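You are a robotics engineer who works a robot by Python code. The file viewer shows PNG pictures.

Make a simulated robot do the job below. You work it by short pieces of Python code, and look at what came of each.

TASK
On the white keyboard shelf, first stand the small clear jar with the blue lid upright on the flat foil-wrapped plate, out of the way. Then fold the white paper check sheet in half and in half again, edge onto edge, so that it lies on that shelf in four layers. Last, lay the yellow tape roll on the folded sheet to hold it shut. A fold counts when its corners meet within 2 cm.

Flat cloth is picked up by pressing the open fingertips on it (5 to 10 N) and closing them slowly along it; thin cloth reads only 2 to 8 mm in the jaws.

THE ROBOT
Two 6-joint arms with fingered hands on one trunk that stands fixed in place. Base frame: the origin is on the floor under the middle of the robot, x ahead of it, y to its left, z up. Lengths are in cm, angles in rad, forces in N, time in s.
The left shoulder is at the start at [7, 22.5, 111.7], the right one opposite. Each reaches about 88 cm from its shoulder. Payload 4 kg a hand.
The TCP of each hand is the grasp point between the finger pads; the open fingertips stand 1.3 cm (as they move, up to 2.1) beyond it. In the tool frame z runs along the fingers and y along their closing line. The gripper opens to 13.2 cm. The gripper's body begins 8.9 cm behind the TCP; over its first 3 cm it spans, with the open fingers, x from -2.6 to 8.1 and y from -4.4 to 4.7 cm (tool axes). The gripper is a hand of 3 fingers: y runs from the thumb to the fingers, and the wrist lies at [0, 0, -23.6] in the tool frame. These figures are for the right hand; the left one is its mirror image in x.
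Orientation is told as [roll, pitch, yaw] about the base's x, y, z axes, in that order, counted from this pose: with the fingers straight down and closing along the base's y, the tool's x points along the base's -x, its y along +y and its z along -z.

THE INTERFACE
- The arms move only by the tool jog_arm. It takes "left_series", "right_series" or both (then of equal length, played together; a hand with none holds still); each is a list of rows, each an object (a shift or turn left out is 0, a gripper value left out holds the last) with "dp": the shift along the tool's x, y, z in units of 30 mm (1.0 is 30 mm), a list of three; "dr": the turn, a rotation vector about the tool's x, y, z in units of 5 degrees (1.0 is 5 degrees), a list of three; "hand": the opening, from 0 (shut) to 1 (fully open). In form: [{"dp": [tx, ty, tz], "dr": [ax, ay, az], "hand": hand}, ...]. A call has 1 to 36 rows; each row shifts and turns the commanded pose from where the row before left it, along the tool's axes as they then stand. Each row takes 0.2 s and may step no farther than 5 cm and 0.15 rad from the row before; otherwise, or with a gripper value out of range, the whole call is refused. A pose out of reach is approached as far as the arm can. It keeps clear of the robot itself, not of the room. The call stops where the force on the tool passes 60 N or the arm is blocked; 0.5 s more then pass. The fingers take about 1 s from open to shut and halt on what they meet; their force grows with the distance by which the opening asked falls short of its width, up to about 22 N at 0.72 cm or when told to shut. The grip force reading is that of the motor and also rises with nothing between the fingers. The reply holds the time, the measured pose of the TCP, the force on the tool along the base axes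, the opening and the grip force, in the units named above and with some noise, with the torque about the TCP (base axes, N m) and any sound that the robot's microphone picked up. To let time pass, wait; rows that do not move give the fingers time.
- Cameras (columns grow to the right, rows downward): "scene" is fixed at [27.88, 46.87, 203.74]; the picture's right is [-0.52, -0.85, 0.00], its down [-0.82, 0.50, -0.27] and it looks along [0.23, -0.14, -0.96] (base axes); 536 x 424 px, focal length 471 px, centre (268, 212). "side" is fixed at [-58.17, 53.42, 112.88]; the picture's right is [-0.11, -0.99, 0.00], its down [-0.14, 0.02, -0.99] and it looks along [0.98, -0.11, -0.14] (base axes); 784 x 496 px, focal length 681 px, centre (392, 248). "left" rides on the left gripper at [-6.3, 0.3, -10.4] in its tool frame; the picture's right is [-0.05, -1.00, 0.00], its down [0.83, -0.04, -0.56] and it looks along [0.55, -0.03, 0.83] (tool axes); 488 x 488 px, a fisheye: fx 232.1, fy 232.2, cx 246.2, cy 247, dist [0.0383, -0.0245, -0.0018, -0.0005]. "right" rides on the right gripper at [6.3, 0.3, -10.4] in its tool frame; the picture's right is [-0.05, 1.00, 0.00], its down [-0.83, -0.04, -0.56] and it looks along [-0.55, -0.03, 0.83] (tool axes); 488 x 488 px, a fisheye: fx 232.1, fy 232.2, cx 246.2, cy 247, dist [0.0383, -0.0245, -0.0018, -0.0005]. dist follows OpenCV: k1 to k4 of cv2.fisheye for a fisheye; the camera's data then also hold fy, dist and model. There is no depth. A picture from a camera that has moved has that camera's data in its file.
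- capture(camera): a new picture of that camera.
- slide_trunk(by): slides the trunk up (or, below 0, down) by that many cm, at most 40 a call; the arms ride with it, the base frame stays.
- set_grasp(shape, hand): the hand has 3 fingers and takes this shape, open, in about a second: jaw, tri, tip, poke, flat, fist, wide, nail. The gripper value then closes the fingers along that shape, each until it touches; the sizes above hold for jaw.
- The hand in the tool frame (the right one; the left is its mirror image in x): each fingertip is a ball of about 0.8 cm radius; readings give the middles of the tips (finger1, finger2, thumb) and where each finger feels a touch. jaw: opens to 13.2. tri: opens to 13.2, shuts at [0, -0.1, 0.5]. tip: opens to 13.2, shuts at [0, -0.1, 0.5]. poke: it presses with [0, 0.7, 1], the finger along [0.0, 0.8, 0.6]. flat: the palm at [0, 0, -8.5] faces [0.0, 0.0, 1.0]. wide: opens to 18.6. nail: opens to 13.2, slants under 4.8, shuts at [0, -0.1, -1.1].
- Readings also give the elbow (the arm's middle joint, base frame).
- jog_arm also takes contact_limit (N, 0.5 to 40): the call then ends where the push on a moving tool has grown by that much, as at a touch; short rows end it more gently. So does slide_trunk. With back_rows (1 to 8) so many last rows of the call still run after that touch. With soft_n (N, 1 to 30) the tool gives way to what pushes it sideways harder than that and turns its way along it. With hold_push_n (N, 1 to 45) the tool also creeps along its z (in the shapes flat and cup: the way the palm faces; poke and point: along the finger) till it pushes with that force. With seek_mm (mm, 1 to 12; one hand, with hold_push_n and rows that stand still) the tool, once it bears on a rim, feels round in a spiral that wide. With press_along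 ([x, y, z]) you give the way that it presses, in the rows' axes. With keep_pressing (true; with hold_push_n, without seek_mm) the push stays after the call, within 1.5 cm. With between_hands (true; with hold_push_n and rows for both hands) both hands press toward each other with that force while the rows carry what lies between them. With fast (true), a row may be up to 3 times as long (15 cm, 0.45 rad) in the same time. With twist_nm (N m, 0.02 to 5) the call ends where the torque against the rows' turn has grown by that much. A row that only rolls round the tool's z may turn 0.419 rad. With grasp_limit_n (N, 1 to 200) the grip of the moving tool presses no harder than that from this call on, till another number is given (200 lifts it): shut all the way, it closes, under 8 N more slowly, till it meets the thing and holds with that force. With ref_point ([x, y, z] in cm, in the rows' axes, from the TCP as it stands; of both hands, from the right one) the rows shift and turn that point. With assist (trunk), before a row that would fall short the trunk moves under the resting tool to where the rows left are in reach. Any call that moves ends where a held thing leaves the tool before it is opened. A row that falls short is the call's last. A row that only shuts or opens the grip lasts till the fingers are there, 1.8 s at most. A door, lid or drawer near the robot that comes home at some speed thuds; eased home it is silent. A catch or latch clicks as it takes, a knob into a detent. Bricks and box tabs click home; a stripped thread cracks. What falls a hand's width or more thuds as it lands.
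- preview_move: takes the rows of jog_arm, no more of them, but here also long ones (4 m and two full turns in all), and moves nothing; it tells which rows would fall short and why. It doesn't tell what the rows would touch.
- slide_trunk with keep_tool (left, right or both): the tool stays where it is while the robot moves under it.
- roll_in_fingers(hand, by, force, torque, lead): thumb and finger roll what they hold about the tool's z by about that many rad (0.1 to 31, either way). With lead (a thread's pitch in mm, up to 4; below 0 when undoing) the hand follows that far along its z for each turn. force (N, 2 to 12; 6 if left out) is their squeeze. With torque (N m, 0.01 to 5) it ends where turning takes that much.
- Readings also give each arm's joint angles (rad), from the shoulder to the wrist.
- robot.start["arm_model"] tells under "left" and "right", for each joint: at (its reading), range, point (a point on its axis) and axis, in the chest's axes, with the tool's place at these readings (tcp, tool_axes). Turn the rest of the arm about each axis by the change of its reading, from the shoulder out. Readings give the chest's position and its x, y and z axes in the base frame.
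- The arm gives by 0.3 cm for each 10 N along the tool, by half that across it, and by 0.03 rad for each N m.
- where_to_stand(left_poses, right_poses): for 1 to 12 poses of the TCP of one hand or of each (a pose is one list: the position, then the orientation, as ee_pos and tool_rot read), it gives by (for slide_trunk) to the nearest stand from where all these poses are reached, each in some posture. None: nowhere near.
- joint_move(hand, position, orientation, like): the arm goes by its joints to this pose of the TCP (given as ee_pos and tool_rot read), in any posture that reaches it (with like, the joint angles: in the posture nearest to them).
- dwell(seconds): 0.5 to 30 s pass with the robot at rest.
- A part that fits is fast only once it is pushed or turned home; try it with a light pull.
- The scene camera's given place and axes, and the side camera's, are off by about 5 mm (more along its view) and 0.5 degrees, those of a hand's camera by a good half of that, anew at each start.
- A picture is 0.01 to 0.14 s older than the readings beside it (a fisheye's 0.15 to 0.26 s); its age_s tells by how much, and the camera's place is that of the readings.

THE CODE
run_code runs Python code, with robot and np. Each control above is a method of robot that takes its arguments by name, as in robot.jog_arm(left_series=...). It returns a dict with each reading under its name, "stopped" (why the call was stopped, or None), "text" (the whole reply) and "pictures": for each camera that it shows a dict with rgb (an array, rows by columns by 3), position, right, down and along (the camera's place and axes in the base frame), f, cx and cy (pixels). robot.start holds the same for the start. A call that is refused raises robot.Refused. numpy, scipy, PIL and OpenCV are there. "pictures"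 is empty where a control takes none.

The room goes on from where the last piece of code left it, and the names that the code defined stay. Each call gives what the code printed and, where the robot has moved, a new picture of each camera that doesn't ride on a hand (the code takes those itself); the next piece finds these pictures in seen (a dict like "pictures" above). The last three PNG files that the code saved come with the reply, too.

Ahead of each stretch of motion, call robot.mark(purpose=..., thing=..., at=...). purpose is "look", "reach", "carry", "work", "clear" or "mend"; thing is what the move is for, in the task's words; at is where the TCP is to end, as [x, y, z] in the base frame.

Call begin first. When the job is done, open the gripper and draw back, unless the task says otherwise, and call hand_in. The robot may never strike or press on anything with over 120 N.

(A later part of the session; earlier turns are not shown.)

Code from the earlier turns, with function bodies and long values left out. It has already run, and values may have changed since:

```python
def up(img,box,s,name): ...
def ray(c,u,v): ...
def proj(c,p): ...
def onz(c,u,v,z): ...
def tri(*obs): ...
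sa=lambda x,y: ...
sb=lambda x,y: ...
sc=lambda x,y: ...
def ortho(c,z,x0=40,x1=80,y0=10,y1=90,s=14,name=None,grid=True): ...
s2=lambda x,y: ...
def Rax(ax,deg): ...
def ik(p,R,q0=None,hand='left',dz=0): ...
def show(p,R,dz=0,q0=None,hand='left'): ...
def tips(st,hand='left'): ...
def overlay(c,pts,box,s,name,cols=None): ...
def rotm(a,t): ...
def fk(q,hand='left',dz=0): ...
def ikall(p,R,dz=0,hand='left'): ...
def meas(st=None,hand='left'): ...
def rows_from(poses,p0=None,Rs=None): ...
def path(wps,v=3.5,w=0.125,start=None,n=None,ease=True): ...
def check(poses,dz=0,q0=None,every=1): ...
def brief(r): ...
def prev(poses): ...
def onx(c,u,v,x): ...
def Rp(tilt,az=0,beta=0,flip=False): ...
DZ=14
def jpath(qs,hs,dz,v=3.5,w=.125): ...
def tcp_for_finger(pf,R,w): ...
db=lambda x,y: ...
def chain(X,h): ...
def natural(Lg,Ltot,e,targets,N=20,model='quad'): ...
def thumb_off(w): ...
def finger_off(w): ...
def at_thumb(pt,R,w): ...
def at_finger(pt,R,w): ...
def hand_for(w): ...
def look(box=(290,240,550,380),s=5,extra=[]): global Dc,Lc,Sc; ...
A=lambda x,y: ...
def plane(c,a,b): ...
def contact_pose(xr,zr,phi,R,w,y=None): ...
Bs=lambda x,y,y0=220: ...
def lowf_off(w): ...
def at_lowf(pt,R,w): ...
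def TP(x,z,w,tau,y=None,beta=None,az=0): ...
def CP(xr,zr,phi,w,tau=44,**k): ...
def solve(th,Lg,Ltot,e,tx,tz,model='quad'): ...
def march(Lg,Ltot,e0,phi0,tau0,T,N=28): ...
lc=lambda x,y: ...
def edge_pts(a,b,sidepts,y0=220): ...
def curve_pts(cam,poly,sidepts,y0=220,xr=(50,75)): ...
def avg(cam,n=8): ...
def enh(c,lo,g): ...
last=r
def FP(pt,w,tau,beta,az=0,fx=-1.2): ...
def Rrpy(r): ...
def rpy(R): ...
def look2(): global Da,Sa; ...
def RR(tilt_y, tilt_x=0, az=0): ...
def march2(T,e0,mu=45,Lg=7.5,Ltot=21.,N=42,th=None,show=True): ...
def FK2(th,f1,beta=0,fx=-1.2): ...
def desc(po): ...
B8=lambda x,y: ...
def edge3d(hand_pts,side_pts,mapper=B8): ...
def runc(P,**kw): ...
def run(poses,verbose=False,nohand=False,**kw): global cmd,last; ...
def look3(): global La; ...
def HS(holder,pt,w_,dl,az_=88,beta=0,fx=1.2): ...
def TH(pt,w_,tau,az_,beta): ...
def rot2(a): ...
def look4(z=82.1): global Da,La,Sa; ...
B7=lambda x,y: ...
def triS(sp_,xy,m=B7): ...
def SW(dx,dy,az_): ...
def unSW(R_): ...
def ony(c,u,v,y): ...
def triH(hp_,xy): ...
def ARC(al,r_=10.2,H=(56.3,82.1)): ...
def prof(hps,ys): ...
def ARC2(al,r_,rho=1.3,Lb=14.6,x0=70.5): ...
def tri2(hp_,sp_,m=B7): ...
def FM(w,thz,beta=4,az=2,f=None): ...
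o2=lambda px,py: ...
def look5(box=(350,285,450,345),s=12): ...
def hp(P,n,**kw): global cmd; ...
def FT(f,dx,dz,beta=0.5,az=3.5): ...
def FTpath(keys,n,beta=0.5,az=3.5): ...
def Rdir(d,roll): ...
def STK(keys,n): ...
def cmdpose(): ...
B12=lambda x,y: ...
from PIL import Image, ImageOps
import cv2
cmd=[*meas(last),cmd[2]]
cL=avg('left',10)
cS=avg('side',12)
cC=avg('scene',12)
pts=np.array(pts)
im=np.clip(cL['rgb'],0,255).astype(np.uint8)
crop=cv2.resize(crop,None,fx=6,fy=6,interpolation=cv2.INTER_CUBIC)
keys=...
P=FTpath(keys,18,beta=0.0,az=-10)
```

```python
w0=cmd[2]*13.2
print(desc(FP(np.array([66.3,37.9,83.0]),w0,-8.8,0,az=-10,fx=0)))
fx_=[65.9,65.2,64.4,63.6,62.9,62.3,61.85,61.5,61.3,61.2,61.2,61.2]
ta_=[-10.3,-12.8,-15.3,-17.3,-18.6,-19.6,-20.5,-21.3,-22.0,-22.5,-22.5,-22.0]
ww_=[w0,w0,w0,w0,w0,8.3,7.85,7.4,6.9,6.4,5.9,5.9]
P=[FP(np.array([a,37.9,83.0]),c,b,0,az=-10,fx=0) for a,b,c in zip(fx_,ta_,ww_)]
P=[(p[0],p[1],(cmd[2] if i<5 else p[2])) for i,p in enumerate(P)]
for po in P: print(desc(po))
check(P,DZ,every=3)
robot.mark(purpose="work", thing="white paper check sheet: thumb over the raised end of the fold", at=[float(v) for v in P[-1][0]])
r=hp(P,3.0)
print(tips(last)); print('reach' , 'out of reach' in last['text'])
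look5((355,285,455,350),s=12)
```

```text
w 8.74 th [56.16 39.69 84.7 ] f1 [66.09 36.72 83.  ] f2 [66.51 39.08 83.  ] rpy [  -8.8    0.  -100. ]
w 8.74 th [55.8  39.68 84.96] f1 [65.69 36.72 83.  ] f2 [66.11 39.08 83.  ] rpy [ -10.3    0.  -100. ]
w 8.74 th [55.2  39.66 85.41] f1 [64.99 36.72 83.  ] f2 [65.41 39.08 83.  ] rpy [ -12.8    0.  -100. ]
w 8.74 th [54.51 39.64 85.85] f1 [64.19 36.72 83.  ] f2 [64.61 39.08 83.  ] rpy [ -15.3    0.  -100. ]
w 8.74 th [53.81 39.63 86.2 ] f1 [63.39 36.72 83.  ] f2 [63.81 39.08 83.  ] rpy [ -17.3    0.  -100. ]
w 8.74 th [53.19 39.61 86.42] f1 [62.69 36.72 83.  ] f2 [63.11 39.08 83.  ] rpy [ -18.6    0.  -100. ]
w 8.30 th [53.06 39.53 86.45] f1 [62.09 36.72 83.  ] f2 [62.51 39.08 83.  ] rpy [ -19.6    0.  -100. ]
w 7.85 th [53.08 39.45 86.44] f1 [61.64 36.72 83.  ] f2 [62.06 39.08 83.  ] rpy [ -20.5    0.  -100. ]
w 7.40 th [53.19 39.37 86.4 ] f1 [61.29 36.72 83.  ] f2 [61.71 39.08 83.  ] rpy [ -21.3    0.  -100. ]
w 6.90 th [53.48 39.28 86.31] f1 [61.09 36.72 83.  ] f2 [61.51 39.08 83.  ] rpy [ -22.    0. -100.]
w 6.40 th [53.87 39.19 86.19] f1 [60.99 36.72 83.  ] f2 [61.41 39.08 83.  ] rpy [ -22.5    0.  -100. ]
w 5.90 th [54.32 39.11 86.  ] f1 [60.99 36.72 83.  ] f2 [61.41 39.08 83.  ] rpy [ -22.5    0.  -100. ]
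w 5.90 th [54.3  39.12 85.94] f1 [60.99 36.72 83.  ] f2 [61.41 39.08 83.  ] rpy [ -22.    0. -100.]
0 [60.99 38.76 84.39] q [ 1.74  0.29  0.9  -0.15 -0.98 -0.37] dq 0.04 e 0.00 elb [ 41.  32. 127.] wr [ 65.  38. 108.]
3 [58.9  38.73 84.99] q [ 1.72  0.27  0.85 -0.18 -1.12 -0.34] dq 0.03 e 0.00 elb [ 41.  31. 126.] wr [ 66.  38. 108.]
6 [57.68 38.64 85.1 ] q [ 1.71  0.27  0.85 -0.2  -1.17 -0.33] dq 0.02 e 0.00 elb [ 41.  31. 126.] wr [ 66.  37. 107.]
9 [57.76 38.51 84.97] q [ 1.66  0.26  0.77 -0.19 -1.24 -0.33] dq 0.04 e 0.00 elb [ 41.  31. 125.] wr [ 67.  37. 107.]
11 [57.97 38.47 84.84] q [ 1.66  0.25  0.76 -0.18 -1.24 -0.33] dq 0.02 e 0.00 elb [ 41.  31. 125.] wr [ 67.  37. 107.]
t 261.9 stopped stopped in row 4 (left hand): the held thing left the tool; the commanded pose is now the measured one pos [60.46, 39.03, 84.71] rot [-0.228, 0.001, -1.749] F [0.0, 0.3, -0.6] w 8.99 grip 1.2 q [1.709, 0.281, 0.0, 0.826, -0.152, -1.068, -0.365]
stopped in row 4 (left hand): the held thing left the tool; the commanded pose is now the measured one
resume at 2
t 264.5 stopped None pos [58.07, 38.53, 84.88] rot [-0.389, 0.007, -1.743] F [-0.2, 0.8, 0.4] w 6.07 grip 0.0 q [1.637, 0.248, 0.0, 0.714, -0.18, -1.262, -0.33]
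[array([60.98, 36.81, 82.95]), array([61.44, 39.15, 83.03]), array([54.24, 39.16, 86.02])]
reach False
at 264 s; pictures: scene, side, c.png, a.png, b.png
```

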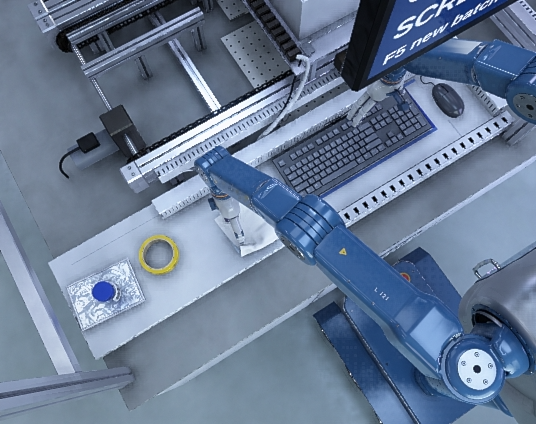

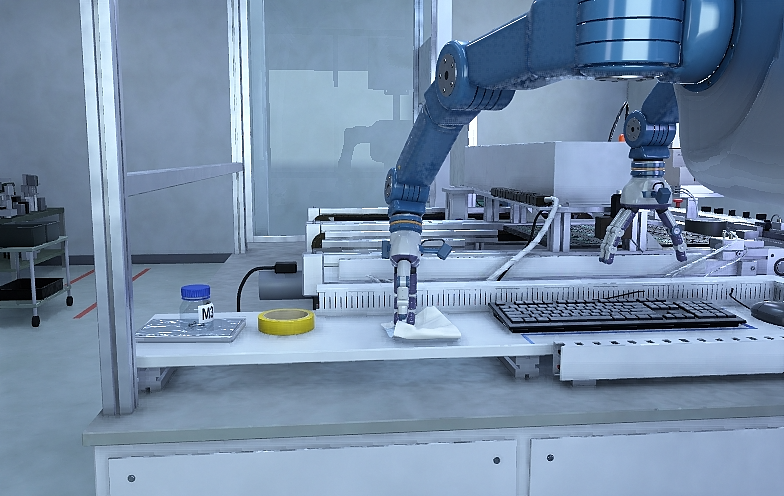

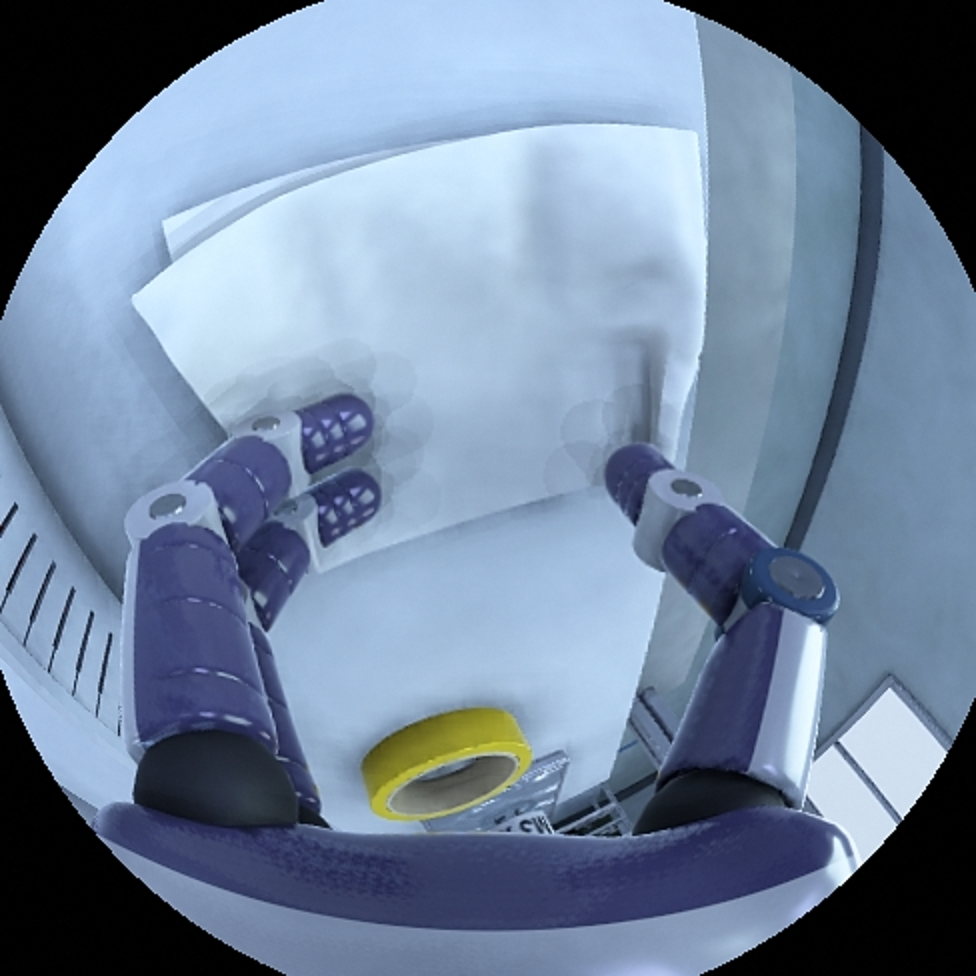

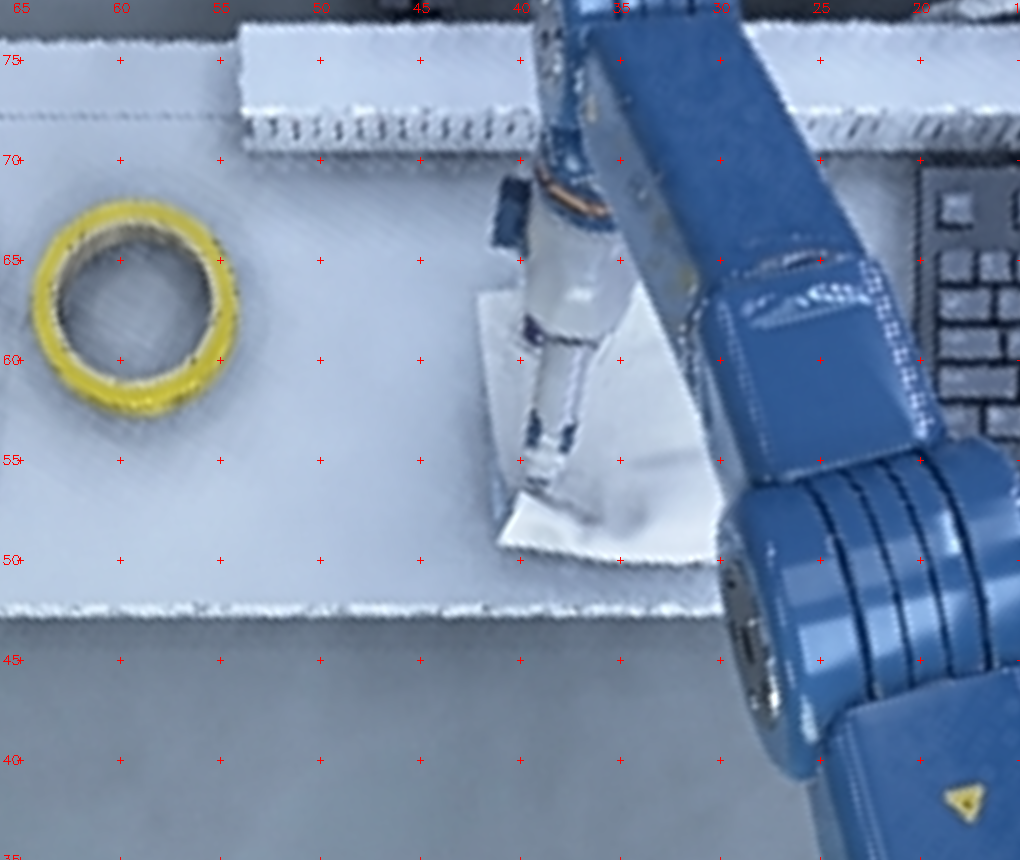

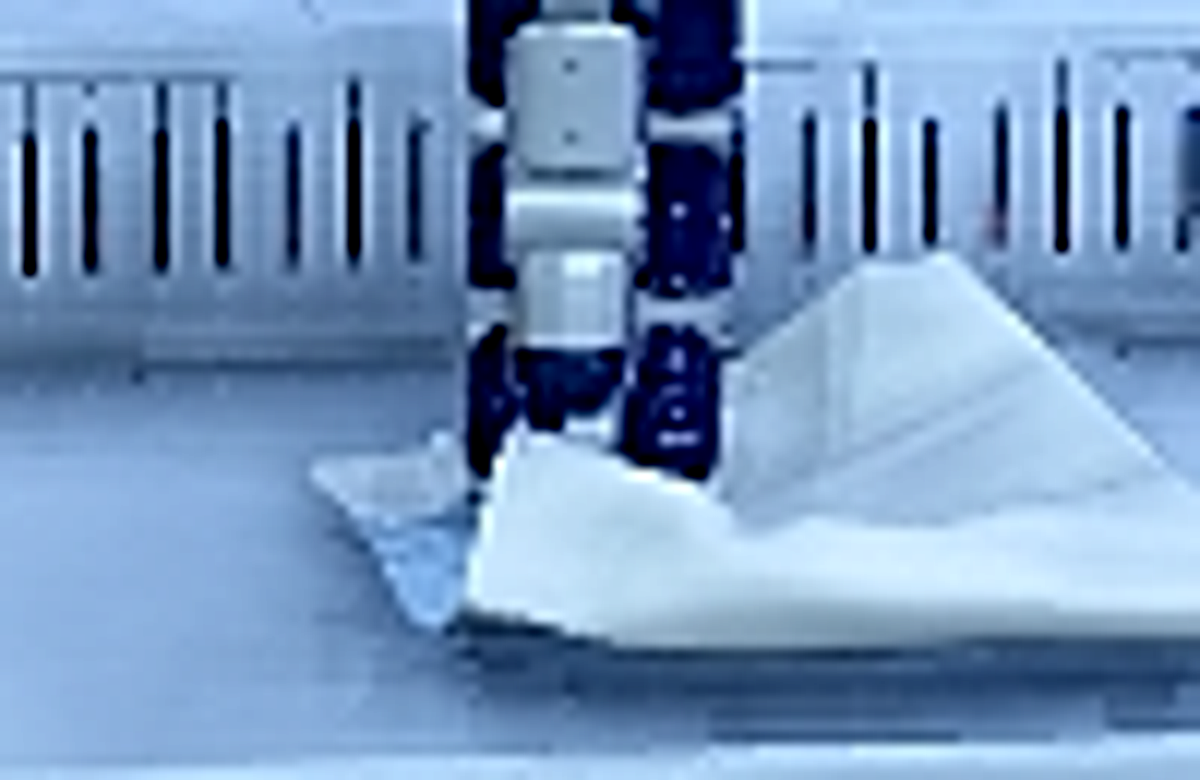

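```python
B12=lambda x,y: (cSide, 355+x/12-0.5, 285+y/12-0.5)
cSide=avg('side',12)
cL=avg('left',10)
print(lc(0,0)[1:], np.abs(lc(0,0)[0]['position']-cL['position']).max())
print('flap far-right',tri2((131,298),(948,254),B12))
print('fin peak',triS((515,428),(52.3,40.3),B12), o2(521,492))
for nm,(u,v),z in [('base far right',(162,220),82.4),('flap far left',(318,573),82.4),('fold right',(697,131),83.6)]:
    print(nm,onz(cL,u/2,v/2,z))
print('flap far-left', tri2((318,573),(308,465),B12), o2(477,293))
print('near-left', o2(497,543), triS((468,600),o2(497,543),B12), triS((430,630),(51.5,41.2),B12))
ortho(cL,82.5,x0=47,x1=68,y0=26,y1=48,s=45,name='d.png')
cC=avg('scene',12)
ortho(cC,82.5,x0=47,x1=68,y0=26,y1=48,s=45,name='f.png')
im=np.clip(cSide['rgb'],0,255).astype(np.uint8)[300:347,375:467]
im=cv2.resize(im,None,fx=14,fy=14,interpolation=cv2.INTER_CUBIC)
Image.fromarray(np.clip((im.astype(float)-120)*2.0,0,255).astype(np.uint8)).save('e.png')
```

```text
(-0.5, -0.5) 0.0
flap far-right (array([64.55, 31.72, 84.98]), np.float64(0.07))
fin peak (array([51.8 , 40.49, 85.6 ]), np.float64(0.36)) (53.4, 39.95)
base far right [64.2  30.33 82.4 ]
flap far left [63.65 41.82 82.4 ]
fold right [50.13 29.8  83.6 ]
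flap far-left (array([63.71, 41.94, 82.2 ]), np.float64(0.1)) (63.35, 42.15)
near-left (50.85, 41.15) (array([50.8 , 41.21, 83.44]), np.float64(0.31)) (array([51.56, 41.24, 82.82]), np.float64(0.11))
at 264 s; pictures: d.png, f.png, e.png
```

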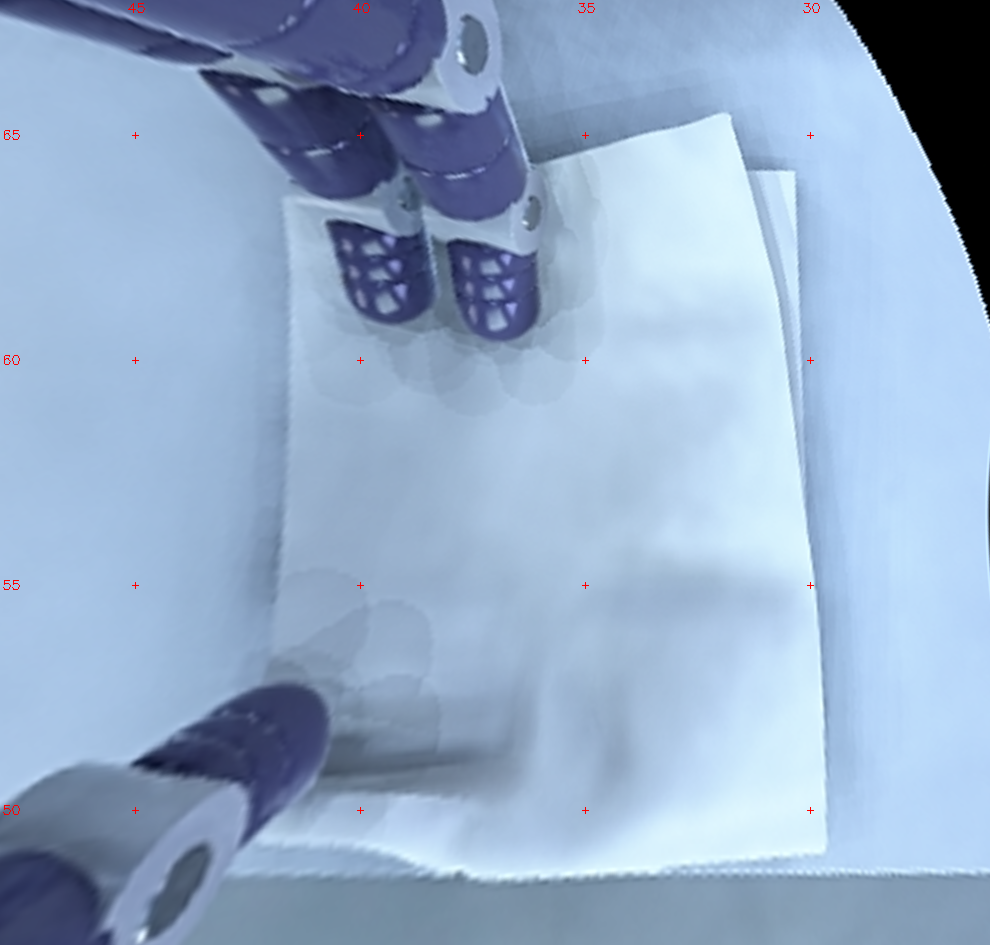

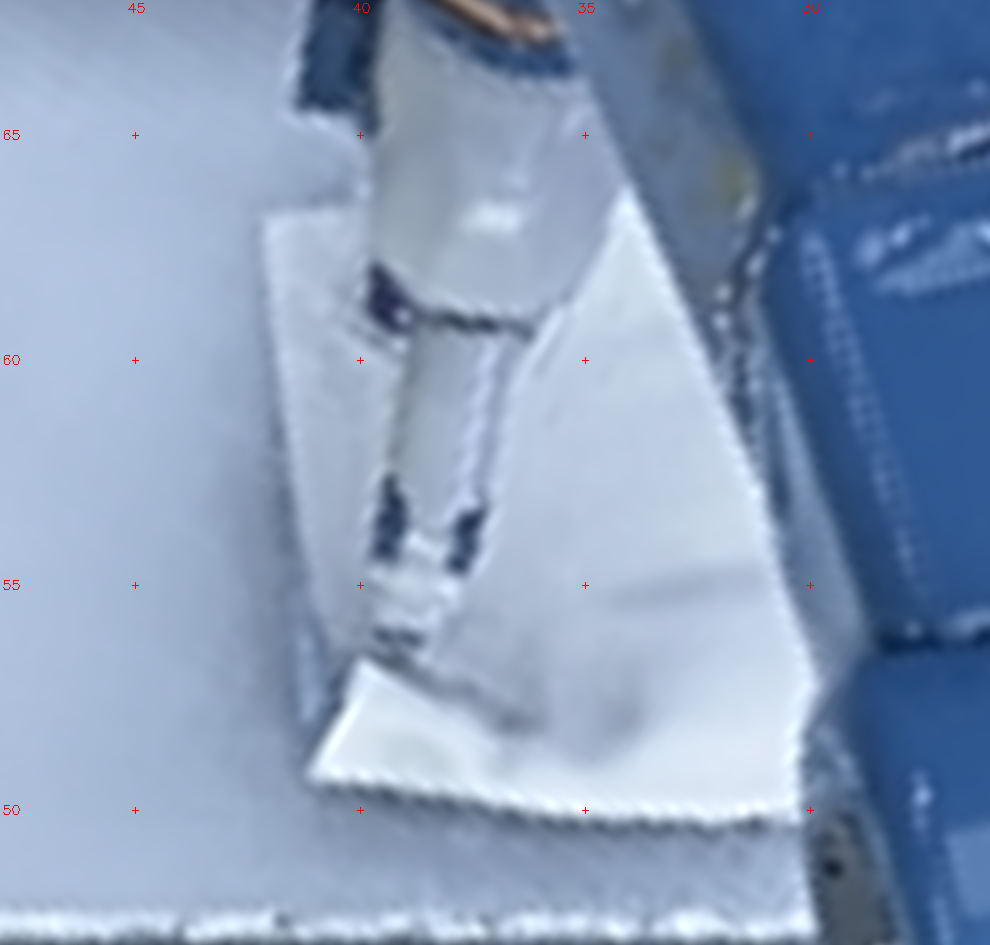

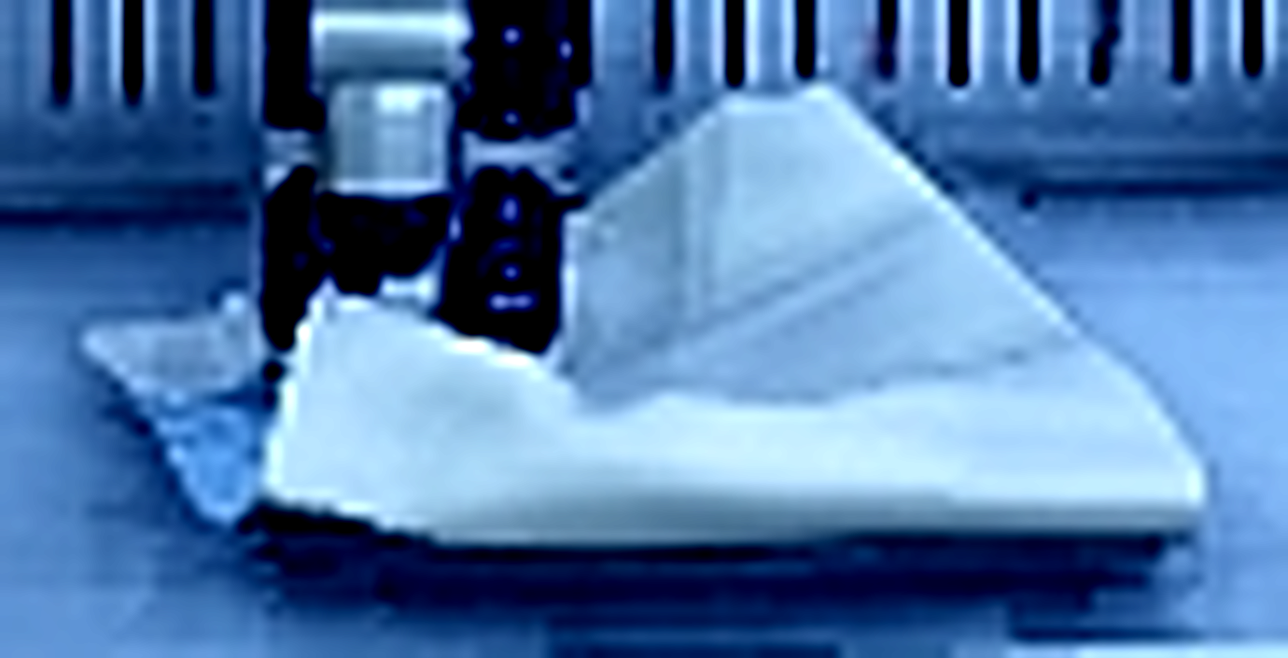

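```python
print(desc(cmd))
h0=cmd[2]; w0=h0*13.2
fx_=[61.2,61.2,61.4,61.9,62.6,63.3,63.7,63.8]
ta_=[-22,-22,-21.3,-20,-18.5,-17.2,-16.5,-16.3]
zc=float((cmd[0]+cmd[1]@np.array([0,w0/2+.78,.48]))[2]); print(zc)
P=[FP(np.array([a,37.9,zc]),w0,b,0,az=-10,fx=0) for a,b in zip(fx_,ta_)]
for po in P: print(desc(po))
robot.mark(purpose="work", thing="white paper check sheet: thumb beyond the tuck, packet held shut", at=[float(v) for v in P[-1][0]])
r=hp(P,4.5,nohand=True)
print(tips(last)); print('reach' , 'out of reach' in last['text']); print(last['left_fingertips'])
look5((365,285,465,350),s=12)
B12=lambda x,y: (cSide, 365+x/12-0.5, 285+y/12-0.5)
```

```text
w 5.90 th [54.3  39.12 85.98] f1 [60.99 36.72 83.04] f2 [61.41 39.08 83.04] rpy [ -22.    0. -100.]
83.03766915636659
w 5.90 th [54.3  39.12 85.98] f1 [60.99 36.72 83.04] f2 [61.41 39.08 83.04] rpy [ -22.    0. -100.]
w 5.90 th [54.3  39.12 85.98] f1 [60.99 36.72 83.04] f2 [61.41 39.08 83.04] rpy [ -22.    0. -100.]
w 5.90 th [54.46 39.12 85.89] f1 [61.19 36.72 83.04] f2 [61.61 39.08 83.04] rpy [ -21.3    0.  -100. ]
w 5.90 th [54.9  39.13 85.73] f1 [61.69 36.72 83.04] f2 [62.11 39.08 83.04] rpy [ -20.   -0. -100.]
w 5.90 th [55.53 39.15 85.54] f1 [62.39 36.72 83.04] f2 [62.81 39.08 83.04] rpy [ -18.5    0.  -100. ]
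w 5.90 th [56.18 39.16 85.38] f1 [63.09 36.72 83.04] f2 [63.51 39.08 83.04] rpy [ -17.2    0.  -100. ]
w 5.90 th [56.55 39.16 85.29] f1 [63.49 36.72 83.04] f2 [63.91 39.08 83.04] rpy [ -16.5    0.  -100. ]
w 5.90 th [56.64 39.16 85.27] f1 [63.59 36.72 83.04] f2 [64.01 39.08 83.04] rpy [ -16.3    0.  -100. ]
t 266.6 stopped None pos [60.61, 38.58, 84.45] rot [-0.278, 0.005, -1.749] F [-2.2, -0.5, 6.4] w 5.9 grip 0.0 q [1.623, 0.257, 0.0, 0.67, -0.136, -1.189, -0.363]
[array([63.7 , 36.8 , 82.88]), array([64.17, 39.15, 82.97]), array([56.86, 39.27, 85.06])]
reach False
[[-1.21, 3.66, 0.58], [1.18, 3.68, 0.5], [0.02, -3.83, 0.46]]
at 267 s; pictures: scene, side, c.png, a.png, b.png
```

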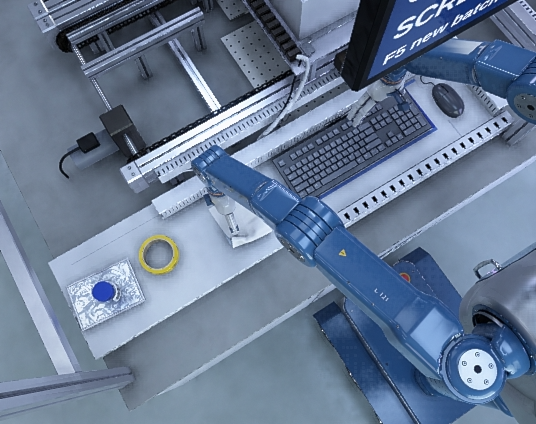

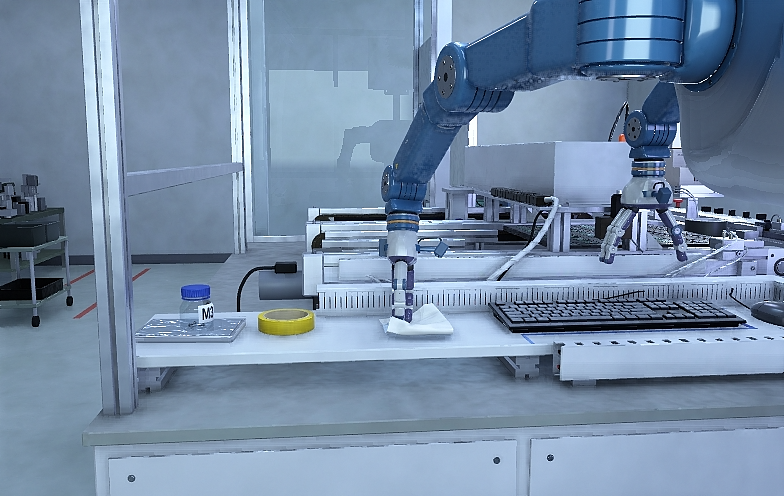

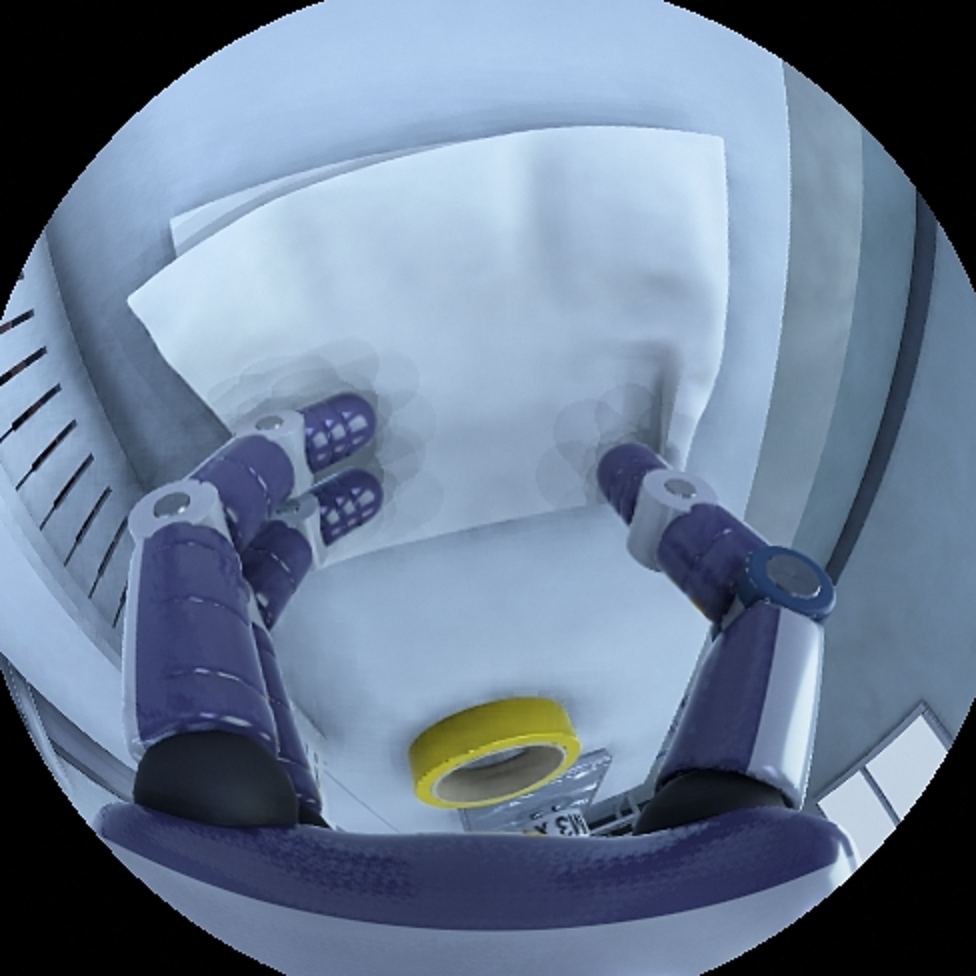

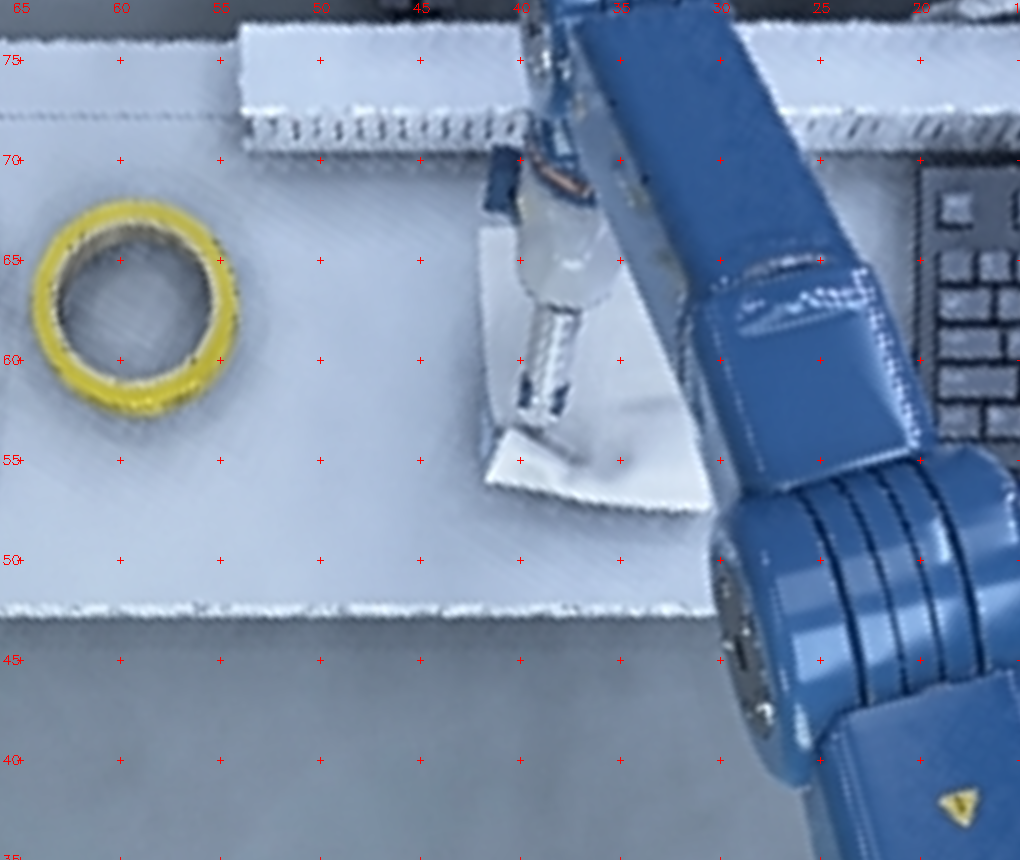

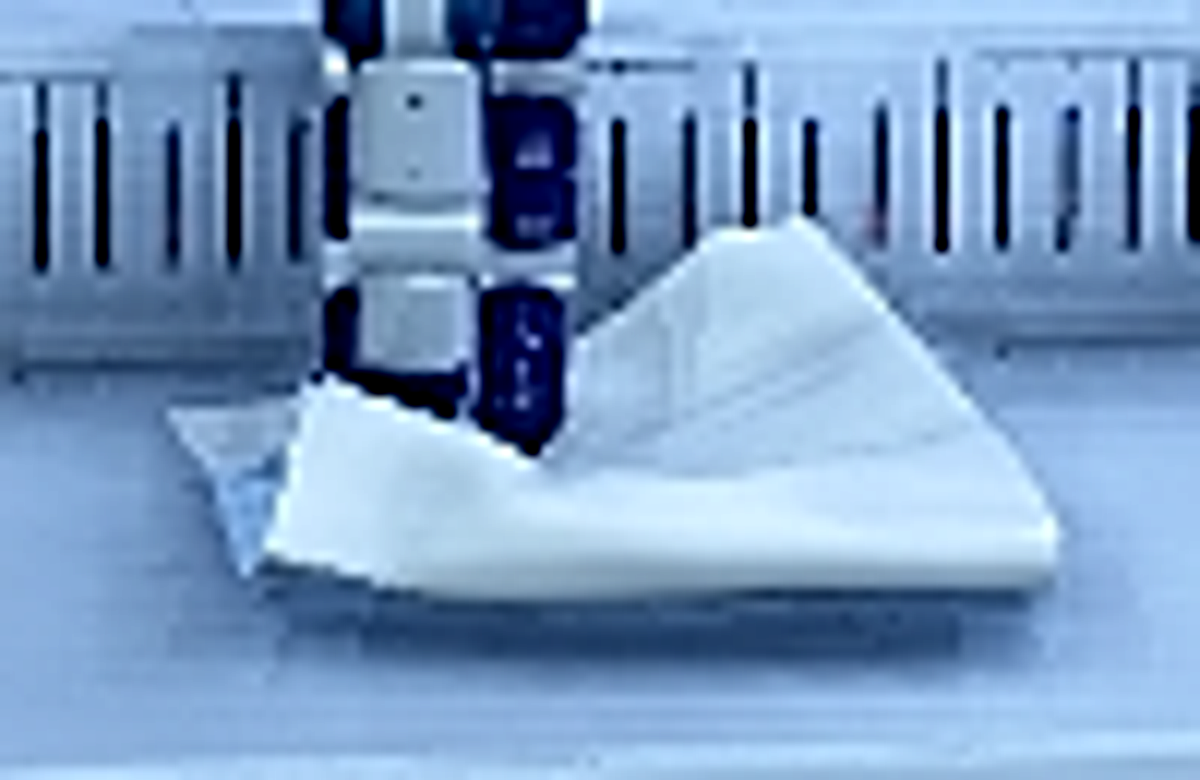

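```python
print(desc(cmd))
w0=cmd[2]*13.2
f0=cmd[0]+cmd[1]@np.array([0,w0/2+.78,.48]); print(f0)
keys=[(0,f0[0],f0[1],f0[2],7.27,2.23),(1,f0[0],f0[1],f0[2],9.75,2.2)]
P=FTpath(keys,7,beta=0.0,az=-10)
for po in P: print(desc(po))
robot.mark(purpose="work", thing="white paper check sheet: sweep the tuck out to the fold line", at=[float(v) for v in P[-1][0]])
r=hp(P,5.0)
print(tips(last)); print('reach' , 'out of reach' in last['text']); print(last['left_fingertips']); print(last['text'][-300:] if last['stopped'] else '')
look5((365,285,465,350),s=12)
```

```text
w 5.90 th [56.64 39.16 85.17] f1 [63.59 36.72 82.94] f2 [64.01 39.08 82.94] rpy [ -16.3    0.  -100. ]
[63.8  37.9  82.94]
w 6.24 th [56.29 39.22 85.17] f1 [63.59 36.72 82.94] f2 [64.01 39.08 82.94] rpy [ -15.6    0.  -100. ]
w 6.58 th [55.94 39.29 85.16] f1 [63.59 36.72 82.94] f2 [64.01 39.08 82.94] rpy [ -14.9    0.  -100. ]
w 6.92 th [55.59 39.35 85.16] f1 [63.59 36.72 82.94] f2 [64.01 39.08 82.94] rpy [ -14.2    0.  -100. ]
w 7.26 th [55.24 39.41 85.16] f1 [63.59 36.72 82.94] f2 [64.01 39.08 82.94] rpy [ -13.7    0.  -100. ]
w 7.61 th [54.9  39.47 85.15] f1 [63.59 36.72 82.94] f2 [64.01 39.08 82.94] rpy [ -13.1    0.  -100. ]
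w 7.95 th [54.55 39.53 85.15] f1 [63.59 36.72 82.94] f2 [64.01 39.08 82.94] rpy [ -12.6    0.  -100. ]
w 8.30 th [54.2  39.59 85.14] f1 [63.59 36.72 82.94] f2 [64.01 39.08 82.94] rpy [ -12.1    0.  -100. ]
t 268.8 stopped None pos [59.34, 38.87, 84.65] rot [-0.19, 0.012, -1.742] F [0.0, 0.4, 5.7] w 8.65 grip 1.1 q [1.773, 0.297, 0.0, 0.976, -0.182, -0.948, -0.339]
[array([64.23, 36.8 , 83.14]), array([64.65, 39.18, 83.12]), array([54.21, 39.8 , 85.26])]
reach False
[[-1.22, 5.36, 0.49], [1.19, 5.38, 0.54], [0.05, -5.23, 0.39]]
at 269 s; pictures: scene, side, c.png, a.png, b.png
```

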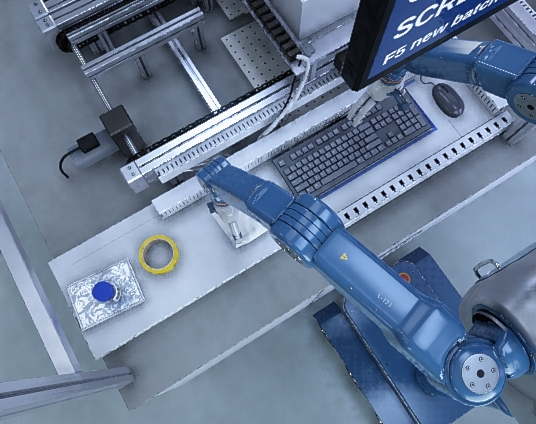

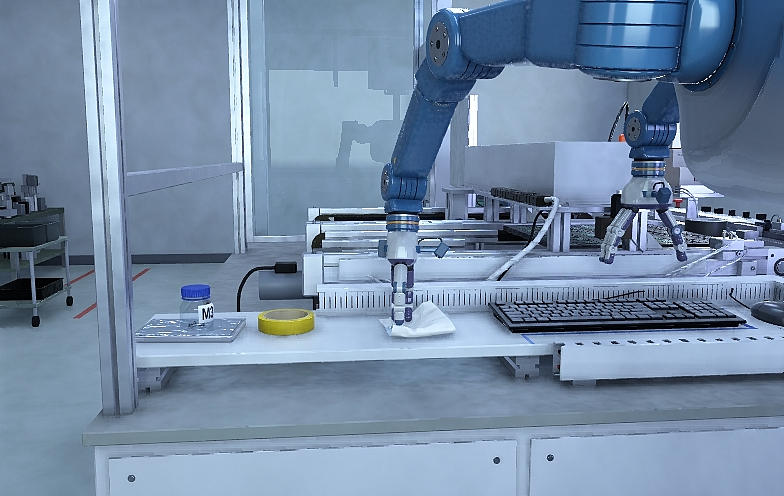

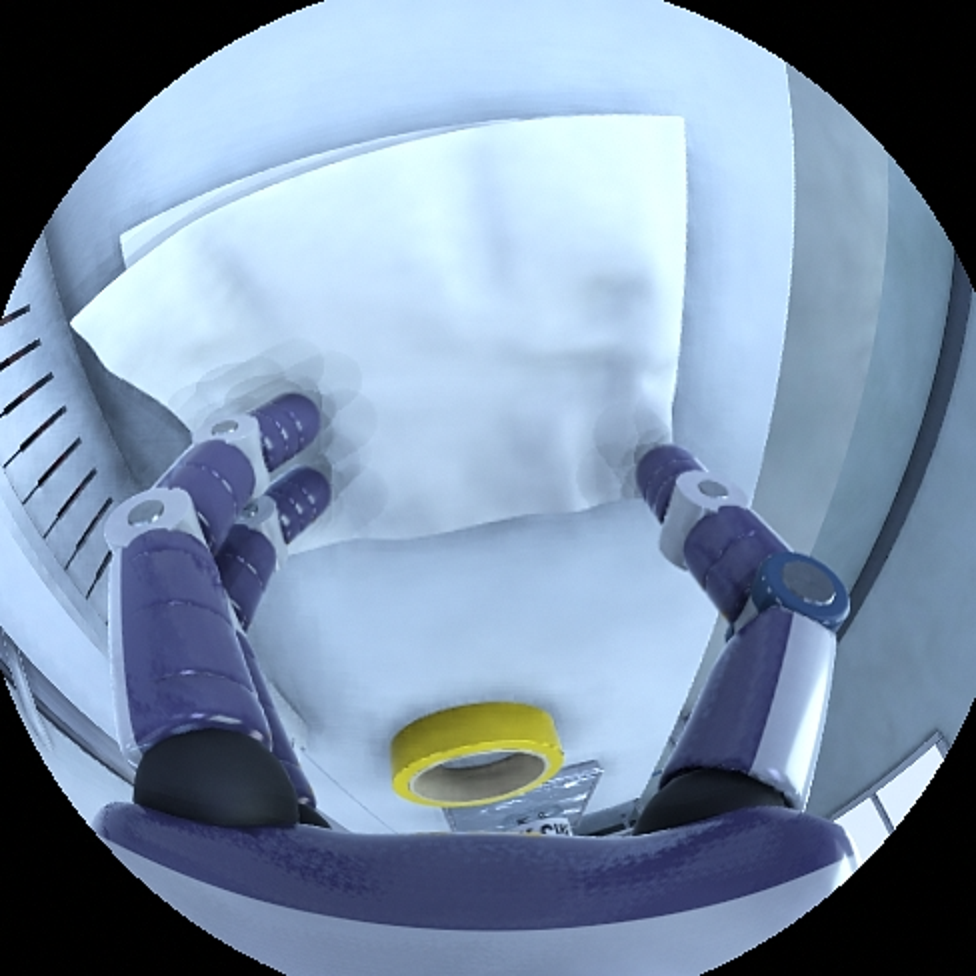

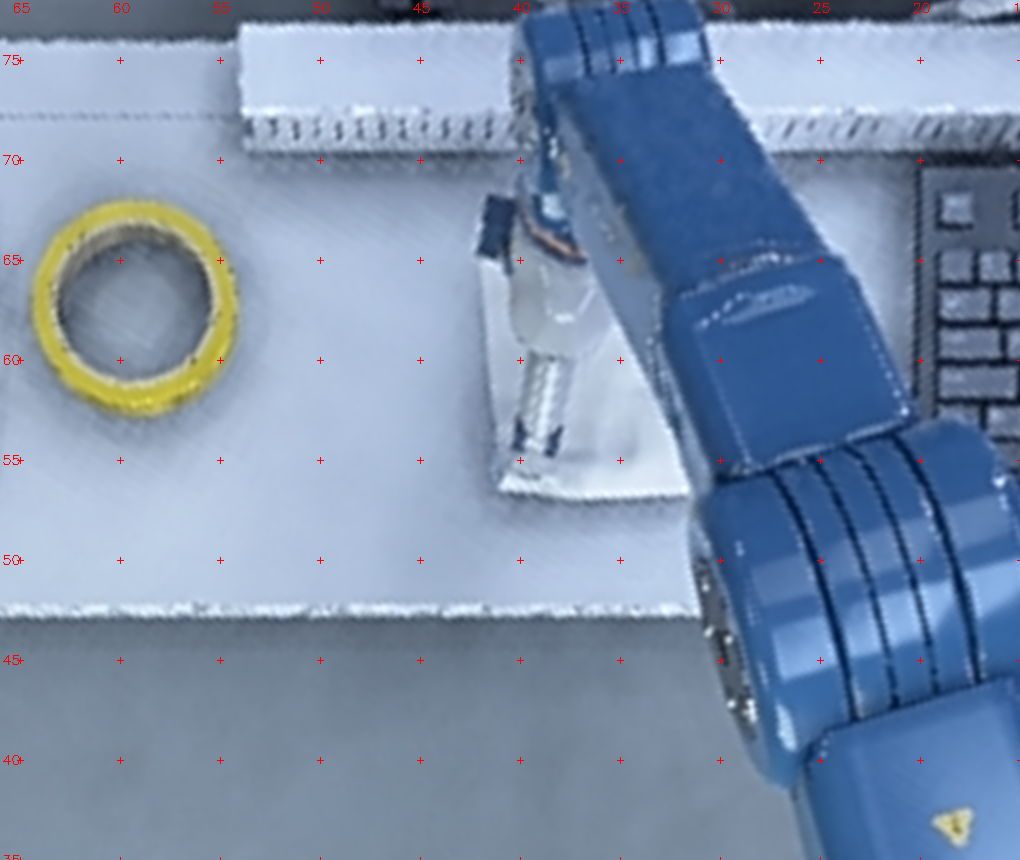

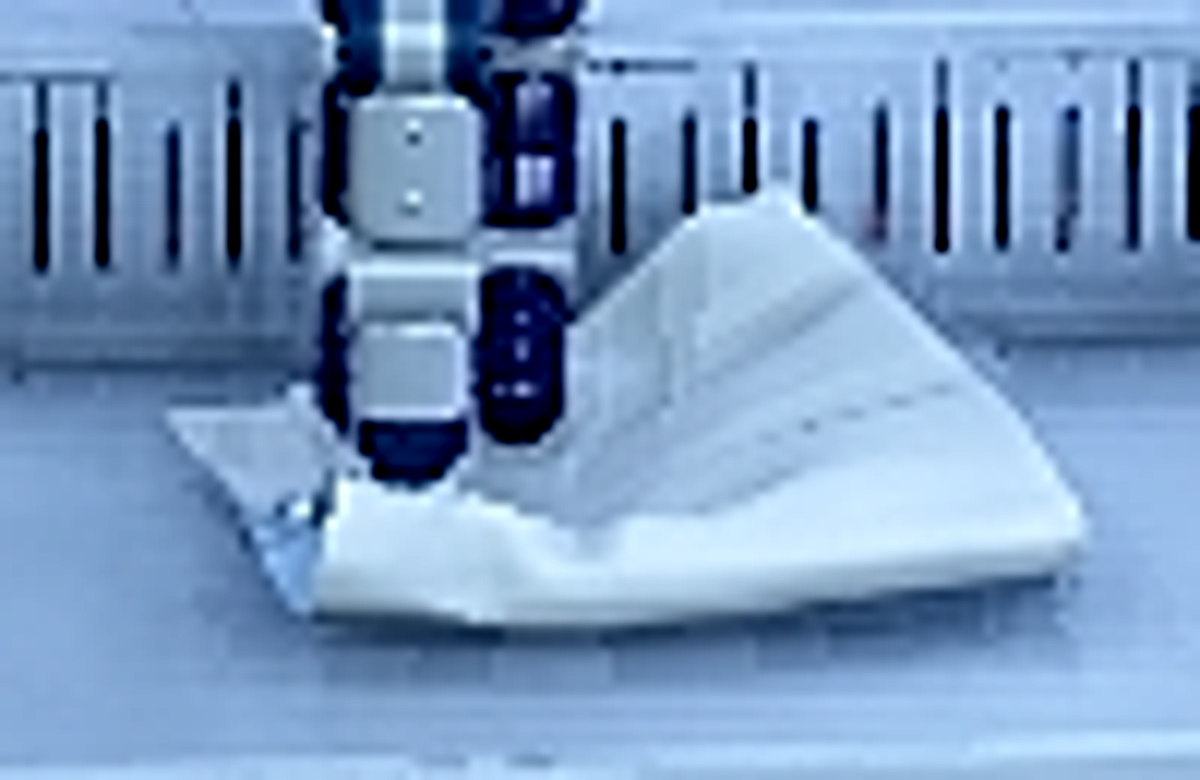

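```python
cSide=avg('side',12); cL=avg('left',10); cC=avg('scene',12)
print('flap far-right',tri2((70,323),(785,187),B12))
print('fold right',tri2((684,117),(1085,525),B12))
for nm,(u,v),z in [('base far right',(119,235),82.4)]:
    print(nm,onz(cL,u/2,v/2,z))
print('far-left', triS((165,412),(67.2,42.3),B12))
print('near-left', o2(499,490), triS((318,600),o2(499,490),B12), triS((340,485),(54.2,40.8),B12))
ortho(cL,82.5,x0=49,x1=70,y0=26,y1=48,s=45,name='d.png')
ortho(cC,82.5,x0=49,x1=70,y0=26,y1=48,s=45,name='f.png')
im=np.clip(cSide['rgb'],0,255).astype(np.uint8)[298:345,372:464]
im=cv2.resize(im,None,fx=14,fy=14,interpolation=cv2.INTER_CUBIC)
Image.fromarray(np.clip((im.astype(float)-120)*2.0,0,255).astype(np.uint8)).save('e.png')
```

```text
flap far-right (array([68.05, 32.01, 85.32]), np.float64(0.15))
fold right (array([53.38, 30.03, 83.51]), np.float64(0.0))
base far right [67.9  30.39 82.4 ]
far-left (array([67.42, 42.3 , 82.06]), np.float64(0.43))
near-left (53.5, 41.05) (array([53.58, 41.08, 82.7 ]), np.float64(0.08)) (array([53.93, 40.91, 84.26]), np.float64(0.26))
at 269 s; pictures: d.png, f.png, e.png
```

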